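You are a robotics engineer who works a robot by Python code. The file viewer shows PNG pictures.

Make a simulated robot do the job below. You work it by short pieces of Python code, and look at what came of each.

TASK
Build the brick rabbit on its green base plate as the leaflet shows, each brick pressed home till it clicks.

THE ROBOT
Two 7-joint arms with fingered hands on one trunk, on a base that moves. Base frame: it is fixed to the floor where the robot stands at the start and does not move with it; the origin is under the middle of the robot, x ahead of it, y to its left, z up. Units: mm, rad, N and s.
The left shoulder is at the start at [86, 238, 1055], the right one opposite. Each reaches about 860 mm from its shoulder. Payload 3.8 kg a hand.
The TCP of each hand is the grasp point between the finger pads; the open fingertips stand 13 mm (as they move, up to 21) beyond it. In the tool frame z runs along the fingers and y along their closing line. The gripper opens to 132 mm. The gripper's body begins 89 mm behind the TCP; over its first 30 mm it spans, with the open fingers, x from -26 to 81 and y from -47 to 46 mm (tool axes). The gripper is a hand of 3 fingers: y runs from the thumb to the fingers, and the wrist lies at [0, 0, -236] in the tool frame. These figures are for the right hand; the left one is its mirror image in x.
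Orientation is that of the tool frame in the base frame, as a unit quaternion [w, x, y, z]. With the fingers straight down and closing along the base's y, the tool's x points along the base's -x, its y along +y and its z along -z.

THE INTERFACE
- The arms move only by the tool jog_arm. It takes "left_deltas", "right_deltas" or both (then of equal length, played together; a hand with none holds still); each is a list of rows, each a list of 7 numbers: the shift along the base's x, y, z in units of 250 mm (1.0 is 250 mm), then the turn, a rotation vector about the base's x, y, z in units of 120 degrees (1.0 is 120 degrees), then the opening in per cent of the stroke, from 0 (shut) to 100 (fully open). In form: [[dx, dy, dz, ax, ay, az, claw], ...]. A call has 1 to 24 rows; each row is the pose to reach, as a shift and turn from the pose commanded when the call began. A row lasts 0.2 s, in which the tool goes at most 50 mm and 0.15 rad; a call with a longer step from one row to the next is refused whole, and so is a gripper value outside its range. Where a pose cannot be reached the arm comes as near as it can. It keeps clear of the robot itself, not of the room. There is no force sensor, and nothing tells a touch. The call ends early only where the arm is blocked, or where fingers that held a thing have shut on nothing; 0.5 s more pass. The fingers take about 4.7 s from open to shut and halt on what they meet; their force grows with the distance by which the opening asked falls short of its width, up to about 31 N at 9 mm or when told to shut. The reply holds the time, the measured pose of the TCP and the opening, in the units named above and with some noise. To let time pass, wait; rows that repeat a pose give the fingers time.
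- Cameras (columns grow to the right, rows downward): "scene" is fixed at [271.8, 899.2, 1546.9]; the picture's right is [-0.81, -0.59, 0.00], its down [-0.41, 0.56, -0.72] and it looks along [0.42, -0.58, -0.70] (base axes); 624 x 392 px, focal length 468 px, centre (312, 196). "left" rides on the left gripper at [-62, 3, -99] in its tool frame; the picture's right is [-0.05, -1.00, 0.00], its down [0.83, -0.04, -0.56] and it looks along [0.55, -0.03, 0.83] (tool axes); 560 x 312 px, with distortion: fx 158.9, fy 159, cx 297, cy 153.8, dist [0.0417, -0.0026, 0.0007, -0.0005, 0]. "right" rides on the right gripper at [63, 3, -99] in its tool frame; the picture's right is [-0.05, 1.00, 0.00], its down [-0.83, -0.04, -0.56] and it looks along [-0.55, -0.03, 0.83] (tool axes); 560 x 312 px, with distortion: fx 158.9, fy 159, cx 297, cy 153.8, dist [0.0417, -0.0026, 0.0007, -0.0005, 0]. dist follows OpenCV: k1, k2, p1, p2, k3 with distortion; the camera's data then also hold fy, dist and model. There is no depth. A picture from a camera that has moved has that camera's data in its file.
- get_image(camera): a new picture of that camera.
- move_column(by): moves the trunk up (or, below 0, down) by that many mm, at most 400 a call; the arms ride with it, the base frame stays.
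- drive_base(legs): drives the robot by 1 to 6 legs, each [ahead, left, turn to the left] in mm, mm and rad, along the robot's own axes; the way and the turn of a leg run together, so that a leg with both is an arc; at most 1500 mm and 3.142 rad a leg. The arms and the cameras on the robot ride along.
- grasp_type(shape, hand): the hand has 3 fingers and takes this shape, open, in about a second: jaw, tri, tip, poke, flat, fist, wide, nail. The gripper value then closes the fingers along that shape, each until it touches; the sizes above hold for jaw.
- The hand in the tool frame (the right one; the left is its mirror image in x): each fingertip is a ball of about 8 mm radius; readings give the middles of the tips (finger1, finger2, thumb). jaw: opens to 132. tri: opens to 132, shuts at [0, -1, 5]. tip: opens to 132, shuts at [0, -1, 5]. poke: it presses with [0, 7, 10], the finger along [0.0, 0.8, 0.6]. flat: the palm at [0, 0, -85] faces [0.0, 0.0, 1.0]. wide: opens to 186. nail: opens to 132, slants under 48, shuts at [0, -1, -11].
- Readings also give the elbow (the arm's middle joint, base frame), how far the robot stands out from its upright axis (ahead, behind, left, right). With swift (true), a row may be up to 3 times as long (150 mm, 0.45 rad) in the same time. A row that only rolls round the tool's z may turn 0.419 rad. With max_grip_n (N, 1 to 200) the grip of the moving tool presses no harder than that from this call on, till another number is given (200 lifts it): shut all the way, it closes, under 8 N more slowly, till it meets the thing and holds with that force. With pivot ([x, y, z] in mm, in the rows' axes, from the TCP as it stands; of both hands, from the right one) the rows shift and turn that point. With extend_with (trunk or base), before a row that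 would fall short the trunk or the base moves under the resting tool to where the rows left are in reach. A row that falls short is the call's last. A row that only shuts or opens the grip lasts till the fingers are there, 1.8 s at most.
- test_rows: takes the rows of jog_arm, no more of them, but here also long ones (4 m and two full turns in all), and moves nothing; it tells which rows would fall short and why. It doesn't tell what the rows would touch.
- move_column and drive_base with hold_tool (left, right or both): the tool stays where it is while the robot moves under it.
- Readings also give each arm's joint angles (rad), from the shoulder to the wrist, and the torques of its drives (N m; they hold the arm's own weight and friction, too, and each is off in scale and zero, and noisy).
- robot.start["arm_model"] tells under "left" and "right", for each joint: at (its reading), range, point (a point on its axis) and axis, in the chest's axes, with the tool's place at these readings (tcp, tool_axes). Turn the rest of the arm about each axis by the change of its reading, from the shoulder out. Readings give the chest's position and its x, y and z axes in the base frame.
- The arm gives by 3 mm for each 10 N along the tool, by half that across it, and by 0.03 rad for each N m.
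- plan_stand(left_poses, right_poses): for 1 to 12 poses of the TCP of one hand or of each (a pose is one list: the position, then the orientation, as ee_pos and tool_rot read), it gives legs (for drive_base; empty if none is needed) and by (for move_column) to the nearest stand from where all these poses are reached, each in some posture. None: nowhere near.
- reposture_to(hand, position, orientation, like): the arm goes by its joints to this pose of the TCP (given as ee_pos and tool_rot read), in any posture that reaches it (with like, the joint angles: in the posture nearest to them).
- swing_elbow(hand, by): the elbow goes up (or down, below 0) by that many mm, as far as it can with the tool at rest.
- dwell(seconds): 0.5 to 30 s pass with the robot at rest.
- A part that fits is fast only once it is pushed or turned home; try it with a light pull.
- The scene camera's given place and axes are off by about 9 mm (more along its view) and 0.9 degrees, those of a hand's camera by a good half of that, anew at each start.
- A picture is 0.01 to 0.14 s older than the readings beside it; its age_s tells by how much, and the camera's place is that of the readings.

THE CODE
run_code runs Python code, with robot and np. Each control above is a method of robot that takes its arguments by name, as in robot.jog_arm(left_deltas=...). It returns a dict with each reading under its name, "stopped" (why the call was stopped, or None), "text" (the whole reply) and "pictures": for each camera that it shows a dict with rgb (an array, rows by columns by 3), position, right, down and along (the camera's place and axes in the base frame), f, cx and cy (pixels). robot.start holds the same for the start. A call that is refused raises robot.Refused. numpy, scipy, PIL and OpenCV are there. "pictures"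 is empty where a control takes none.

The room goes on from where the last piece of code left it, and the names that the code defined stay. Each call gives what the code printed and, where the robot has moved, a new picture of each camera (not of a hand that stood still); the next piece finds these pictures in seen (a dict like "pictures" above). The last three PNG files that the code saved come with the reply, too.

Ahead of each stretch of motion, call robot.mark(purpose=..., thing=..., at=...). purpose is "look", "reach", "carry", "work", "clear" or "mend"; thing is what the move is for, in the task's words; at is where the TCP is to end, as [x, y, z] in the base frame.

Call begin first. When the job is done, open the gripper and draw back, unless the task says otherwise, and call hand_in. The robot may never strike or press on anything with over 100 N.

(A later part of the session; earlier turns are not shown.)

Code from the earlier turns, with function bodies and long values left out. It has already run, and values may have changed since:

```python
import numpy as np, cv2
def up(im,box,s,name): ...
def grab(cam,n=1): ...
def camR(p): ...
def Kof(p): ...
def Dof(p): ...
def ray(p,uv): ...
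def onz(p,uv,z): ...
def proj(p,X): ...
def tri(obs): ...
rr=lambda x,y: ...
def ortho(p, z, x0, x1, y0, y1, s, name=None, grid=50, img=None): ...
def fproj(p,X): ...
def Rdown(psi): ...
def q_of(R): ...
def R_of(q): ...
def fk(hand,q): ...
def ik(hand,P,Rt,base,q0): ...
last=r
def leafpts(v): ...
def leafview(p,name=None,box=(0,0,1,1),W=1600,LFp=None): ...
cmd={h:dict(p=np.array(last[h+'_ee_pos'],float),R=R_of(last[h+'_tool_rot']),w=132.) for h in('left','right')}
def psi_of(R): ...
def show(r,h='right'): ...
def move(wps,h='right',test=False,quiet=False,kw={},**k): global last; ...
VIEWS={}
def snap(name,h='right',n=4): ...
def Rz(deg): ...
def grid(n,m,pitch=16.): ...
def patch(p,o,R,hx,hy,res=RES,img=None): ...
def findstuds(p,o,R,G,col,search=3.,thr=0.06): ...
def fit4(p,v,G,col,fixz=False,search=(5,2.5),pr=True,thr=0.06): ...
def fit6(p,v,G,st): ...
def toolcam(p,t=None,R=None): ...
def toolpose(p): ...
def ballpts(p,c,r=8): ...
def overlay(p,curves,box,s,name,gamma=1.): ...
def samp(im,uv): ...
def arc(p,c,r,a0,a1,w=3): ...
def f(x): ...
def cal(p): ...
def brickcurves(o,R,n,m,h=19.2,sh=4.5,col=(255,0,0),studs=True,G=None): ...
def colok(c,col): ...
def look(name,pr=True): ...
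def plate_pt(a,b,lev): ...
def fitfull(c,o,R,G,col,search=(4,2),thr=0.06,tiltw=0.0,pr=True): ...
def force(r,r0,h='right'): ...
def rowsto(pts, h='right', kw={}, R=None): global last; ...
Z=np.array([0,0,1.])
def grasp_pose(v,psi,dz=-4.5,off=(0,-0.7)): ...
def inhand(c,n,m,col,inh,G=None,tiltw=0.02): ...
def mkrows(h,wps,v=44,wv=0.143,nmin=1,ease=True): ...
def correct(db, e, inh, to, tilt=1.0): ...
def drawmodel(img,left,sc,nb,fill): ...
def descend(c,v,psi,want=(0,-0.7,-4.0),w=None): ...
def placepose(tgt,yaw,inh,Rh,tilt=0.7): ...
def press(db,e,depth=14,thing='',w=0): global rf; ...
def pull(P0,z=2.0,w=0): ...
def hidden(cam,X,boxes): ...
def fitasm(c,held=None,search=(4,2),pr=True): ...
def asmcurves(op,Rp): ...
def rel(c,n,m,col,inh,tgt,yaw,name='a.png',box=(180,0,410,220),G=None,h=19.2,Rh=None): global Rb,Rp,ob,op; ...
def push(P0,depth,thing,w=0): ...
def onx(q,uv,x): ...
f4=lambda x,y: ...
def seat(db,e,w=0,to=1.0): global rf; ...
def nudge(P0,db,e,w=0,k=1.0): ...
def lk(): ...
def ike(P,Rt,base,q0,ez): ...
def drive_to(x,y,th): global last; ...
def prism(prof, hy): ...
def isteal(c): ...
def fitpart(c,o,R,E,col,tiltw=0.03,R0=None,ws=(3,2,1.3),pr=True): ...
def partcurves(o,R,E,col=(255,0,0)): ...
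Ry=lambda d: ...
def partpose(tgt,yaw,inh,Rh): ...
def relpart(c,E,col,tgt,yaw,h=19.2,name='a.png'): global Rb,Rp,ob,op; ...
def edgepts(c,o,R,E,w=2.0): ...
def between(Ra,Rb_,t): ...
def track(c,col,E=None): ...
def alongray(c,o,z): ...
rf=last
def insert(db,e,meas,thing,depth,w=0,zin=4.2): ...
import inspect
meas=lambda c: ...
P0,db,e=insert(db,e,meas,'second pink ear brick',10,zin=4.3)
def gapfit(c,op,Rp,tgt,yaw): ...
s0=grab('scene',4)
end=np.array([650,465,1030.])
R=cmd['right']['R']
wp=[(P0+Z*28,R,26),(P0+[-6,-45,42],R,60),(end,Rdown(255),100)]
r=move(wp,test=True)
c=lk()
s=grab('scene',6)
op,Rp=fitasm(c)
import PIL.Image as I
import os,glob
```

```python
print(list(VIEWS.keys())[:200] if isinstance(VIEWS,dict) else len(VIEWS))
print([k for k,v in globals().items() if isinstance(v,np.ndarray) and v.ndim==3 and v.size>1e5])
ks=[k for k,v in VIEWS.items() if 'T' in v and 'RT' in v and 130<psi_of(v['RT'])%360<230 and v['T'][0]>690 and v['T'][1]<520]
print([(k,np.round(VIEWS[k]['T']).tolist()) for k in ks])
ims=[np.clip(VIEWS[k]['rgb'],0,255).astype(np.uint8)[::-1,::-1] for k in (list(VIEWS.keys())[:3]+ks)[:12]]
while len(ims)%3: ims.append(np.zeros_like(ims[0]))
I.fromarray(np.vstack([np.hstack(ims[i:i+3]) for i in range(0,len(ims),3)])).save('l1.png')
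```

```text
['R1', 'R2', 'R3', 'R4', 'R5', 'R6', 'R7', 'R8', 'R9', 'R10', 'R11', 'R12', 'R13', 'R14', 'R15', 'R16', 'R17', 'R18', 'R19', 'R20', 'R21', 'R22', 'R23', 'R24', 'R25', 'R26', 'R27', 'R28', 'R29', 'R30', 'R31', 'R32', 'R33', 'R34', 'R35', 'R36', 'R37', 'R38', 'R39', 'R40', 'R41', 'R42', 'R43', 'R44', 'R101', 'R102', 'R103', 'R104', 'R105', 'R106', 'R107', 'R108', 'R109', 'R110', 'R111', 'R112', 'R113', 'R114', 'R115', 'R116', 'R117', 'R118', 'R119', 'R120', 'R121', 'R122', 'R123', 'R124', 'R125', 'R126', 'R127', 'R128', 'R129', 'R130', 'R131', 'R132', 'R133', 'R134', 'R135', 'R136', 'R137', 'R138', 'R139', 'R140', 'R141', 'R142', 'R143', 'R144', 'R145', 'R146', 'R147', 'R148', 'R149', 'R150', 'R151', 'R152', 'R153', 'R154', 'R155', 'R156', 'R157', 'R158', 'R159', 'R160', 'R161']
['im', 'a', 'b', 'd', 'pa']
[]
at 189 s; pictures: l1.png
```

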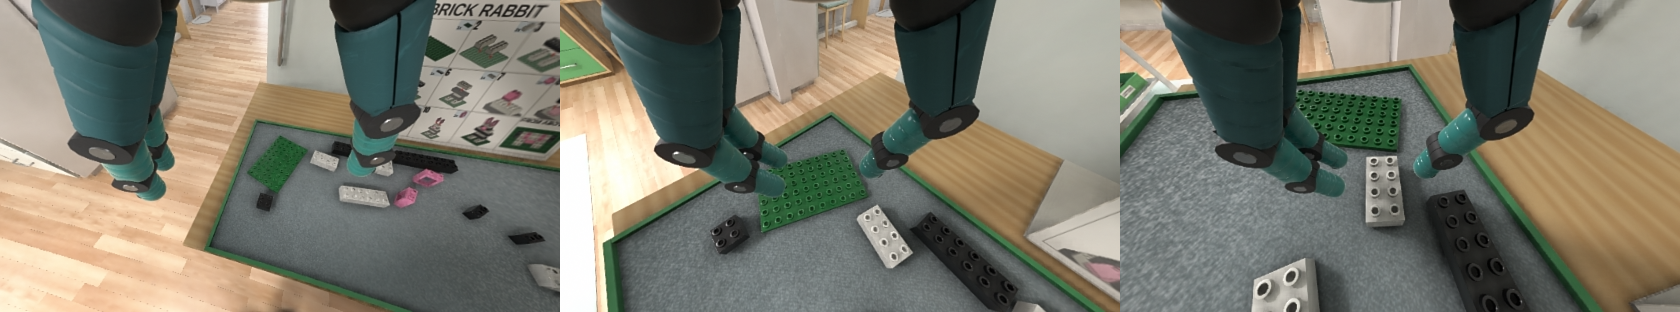

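```python
out=[]
for k,v in VIEWS.items():
    if 'RT' in v:
        out.append((k,int(psi_of(v['RT'])%360),np.round(v['T']).astype(int).tolist()))
    else:
        out.append((k,np.round(v['along'],1).tolist(),np.round(v['position']).astype(int).tolist()))
print([o for o in out if o[2][1]<540])
ks=[k for k,v in VIEWS.items() if v['along'][0]>0.4 and v['position'][1]<520]
print(ks)
ims=[np.clip(VIEWS[k]['rgb'],0,255).astype(np.uint8)[::-1,::-1] for k in ks[:15]]
while len(ims)%3: ims.append(np.zeros_like(ims[0]))
I.fromarray(np.vstack([np.hstack(ims[i:i+3]) for i in range(0,len(ims),3)])).save('l1.png')
I.fromarray(np.clip(VIEWS['R1']['rgb'],0,255).astype(np.uint8)[::-1,::-1]).crop((410,0,560,170)).resize((1050,1190),I.BICUBIC).save('l2.png')
```

```text
[('R2', [0.3, 0.5, -0.8], [659, 511, 1048]), ('R3', [0.0, 0.6, -0.8], [738, 440, 962]), ('R4', [0.1, 0.6, -0.8], [742, 442, 927]), ('R5', [0.1, 0.6, -0.8], [742, 442, 927]), ('R10', [0.0, 0.6, -0.8], [797, 302, 967]), ('R11', [-0.0, 0.6, -0.8], [805, 303, 929]), ('R12', [-0.0, 0.6, -0.8], [805, 302, 929]), ('R13', [0.6, -0.0, -0.8], [654, 530, 1011]), ('R18', [-0.0, 0.6, -0.8], [813, 383, 967]), ('R19', [-0.0, 0.6, -0.8], [811, 382, 930]), ('R20', [-0.0, 0.6, -0.8], [809, 382, 931]), ('R24', [0.4, -0.4, -0.8], [815, 9, 971]), ('R25', [0.4, -0.4, -0.8], [819, 14, 928]), ('R26', [0.4, -0.4, -0.8], [819, 14, 928]), ('R33', [0.1, -0.6, -0.8], [839, 332, 966]), ('R34', [0.1, -0.6, -0.8], [841, 337, 928]), ('R35', [0.1, -0.6, -0.8], [841, 337, 928]), ('R41', [0.1, -0.5, -0.8], [670, 466, 967]), ('R42', [0.1, -0.5, -0.8], [671, 466, 926]), ('R43', [0.1, -0.5, -0.8], [671, 466, 926]), ('R106', [0.5, -0.2, -0.8], [649, 538, 1040]), ('R107', [0.4, -0.4, -0.8], [588, 57, 967]), ('R108', [0.2, -0.3, -0.9], [602, 47, 937]), ('R109',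 [0.2, -0.3, -0.9], [602, 47, 937]), ('R115', [-0.4, -0.4, -0.8], [785, 233, 967]), ('R116', [-0.4, -0.4, -0.8], [788, 238, 927]), ('R117', [-0.4, -0.4, -0.8], [788, 238, 928]), ('R118', [-0.4, -0.4, -0.8], [787, 238, 935]), ('R124', [0.5, 0.3, -0.8], [671, 92, 964]), ('R125', [0.5, 0.3, -0.8], [673, 88, 926]), ('R126', [0.5, 0.3, -0.8], [673, 89, 927]), ('R127', [0.5, 0.2, -0.8], [663, 164, 998]), ('R133', [0.5, 0.1, -0.8], [551, 46, 965]), ('R134', [0.5, 0.1, -0.8], [552, 46, 927]), ('R135', [0.5, 0.1, -0.8], [552, 46, 927]), ('R142', [-0.1, -0.5, -0.8], [795, 339, 985]), ('R143', [-0.1, -0.5, -0.8], [797, 342, 945]), ('R144', [-0.1, -0.5, -0.8], [797, 342, 945]), ('R150', [0.5, -0.2, -0.8], [653, 343, 984]), ('R151', [0.5, -0.2, -0.8], [653, 343, 984]), ('R152', [0.5, -0.2, -0.8], [655, 344, 946]), ('R153', [0.5, -0.2, -0.8], [655, 344, 946]), ('R161', [0.2, 0.5, -0.8], [630, 405, 1129])]
['R124', 'R125', 'R126', 'R127', 'R133', 'R134', 'R135', 'R150', 'R151', 'R152', 'R153']
at 189 s; pictures: l1.png, l2.png
```

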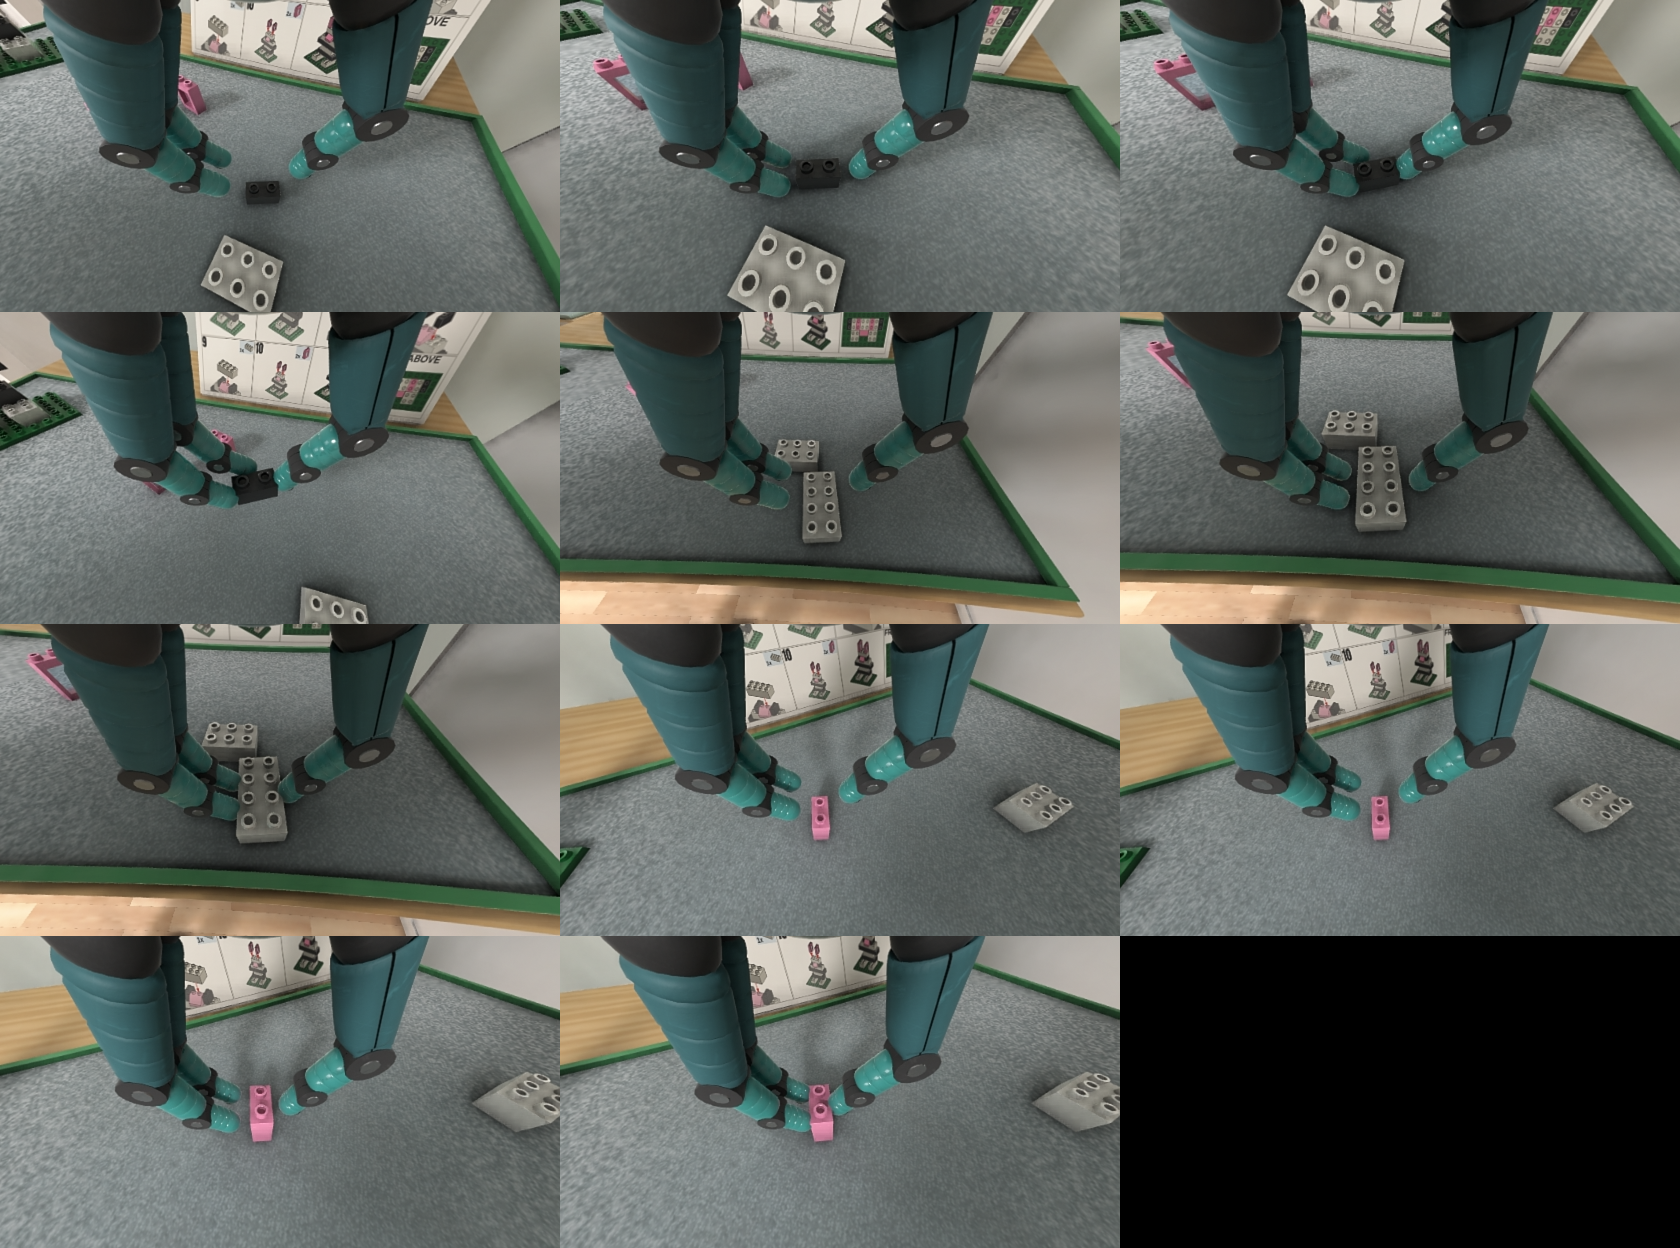

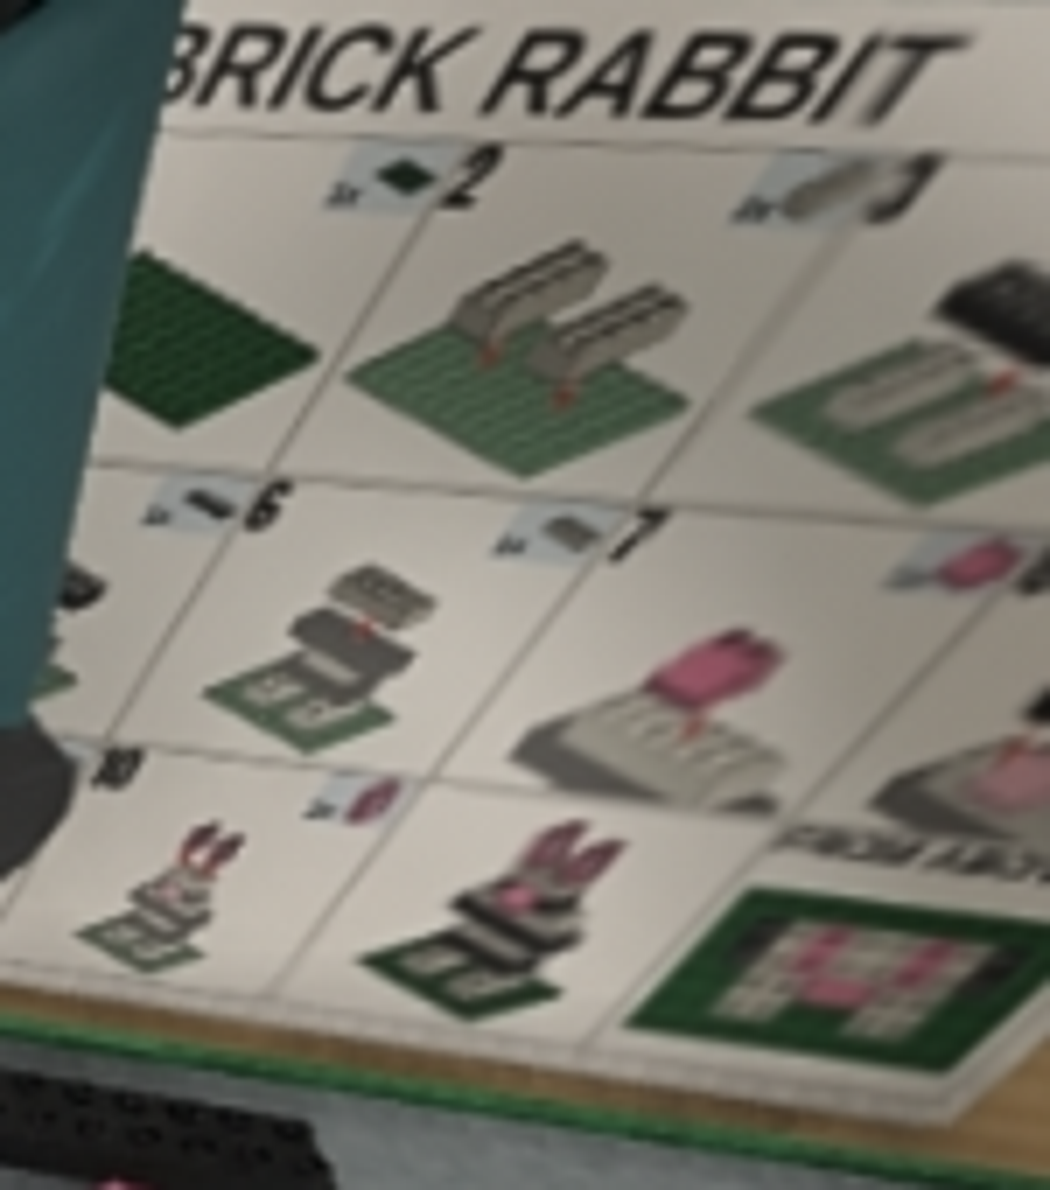

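Request:
hand_in()

```text
Handed in.
```

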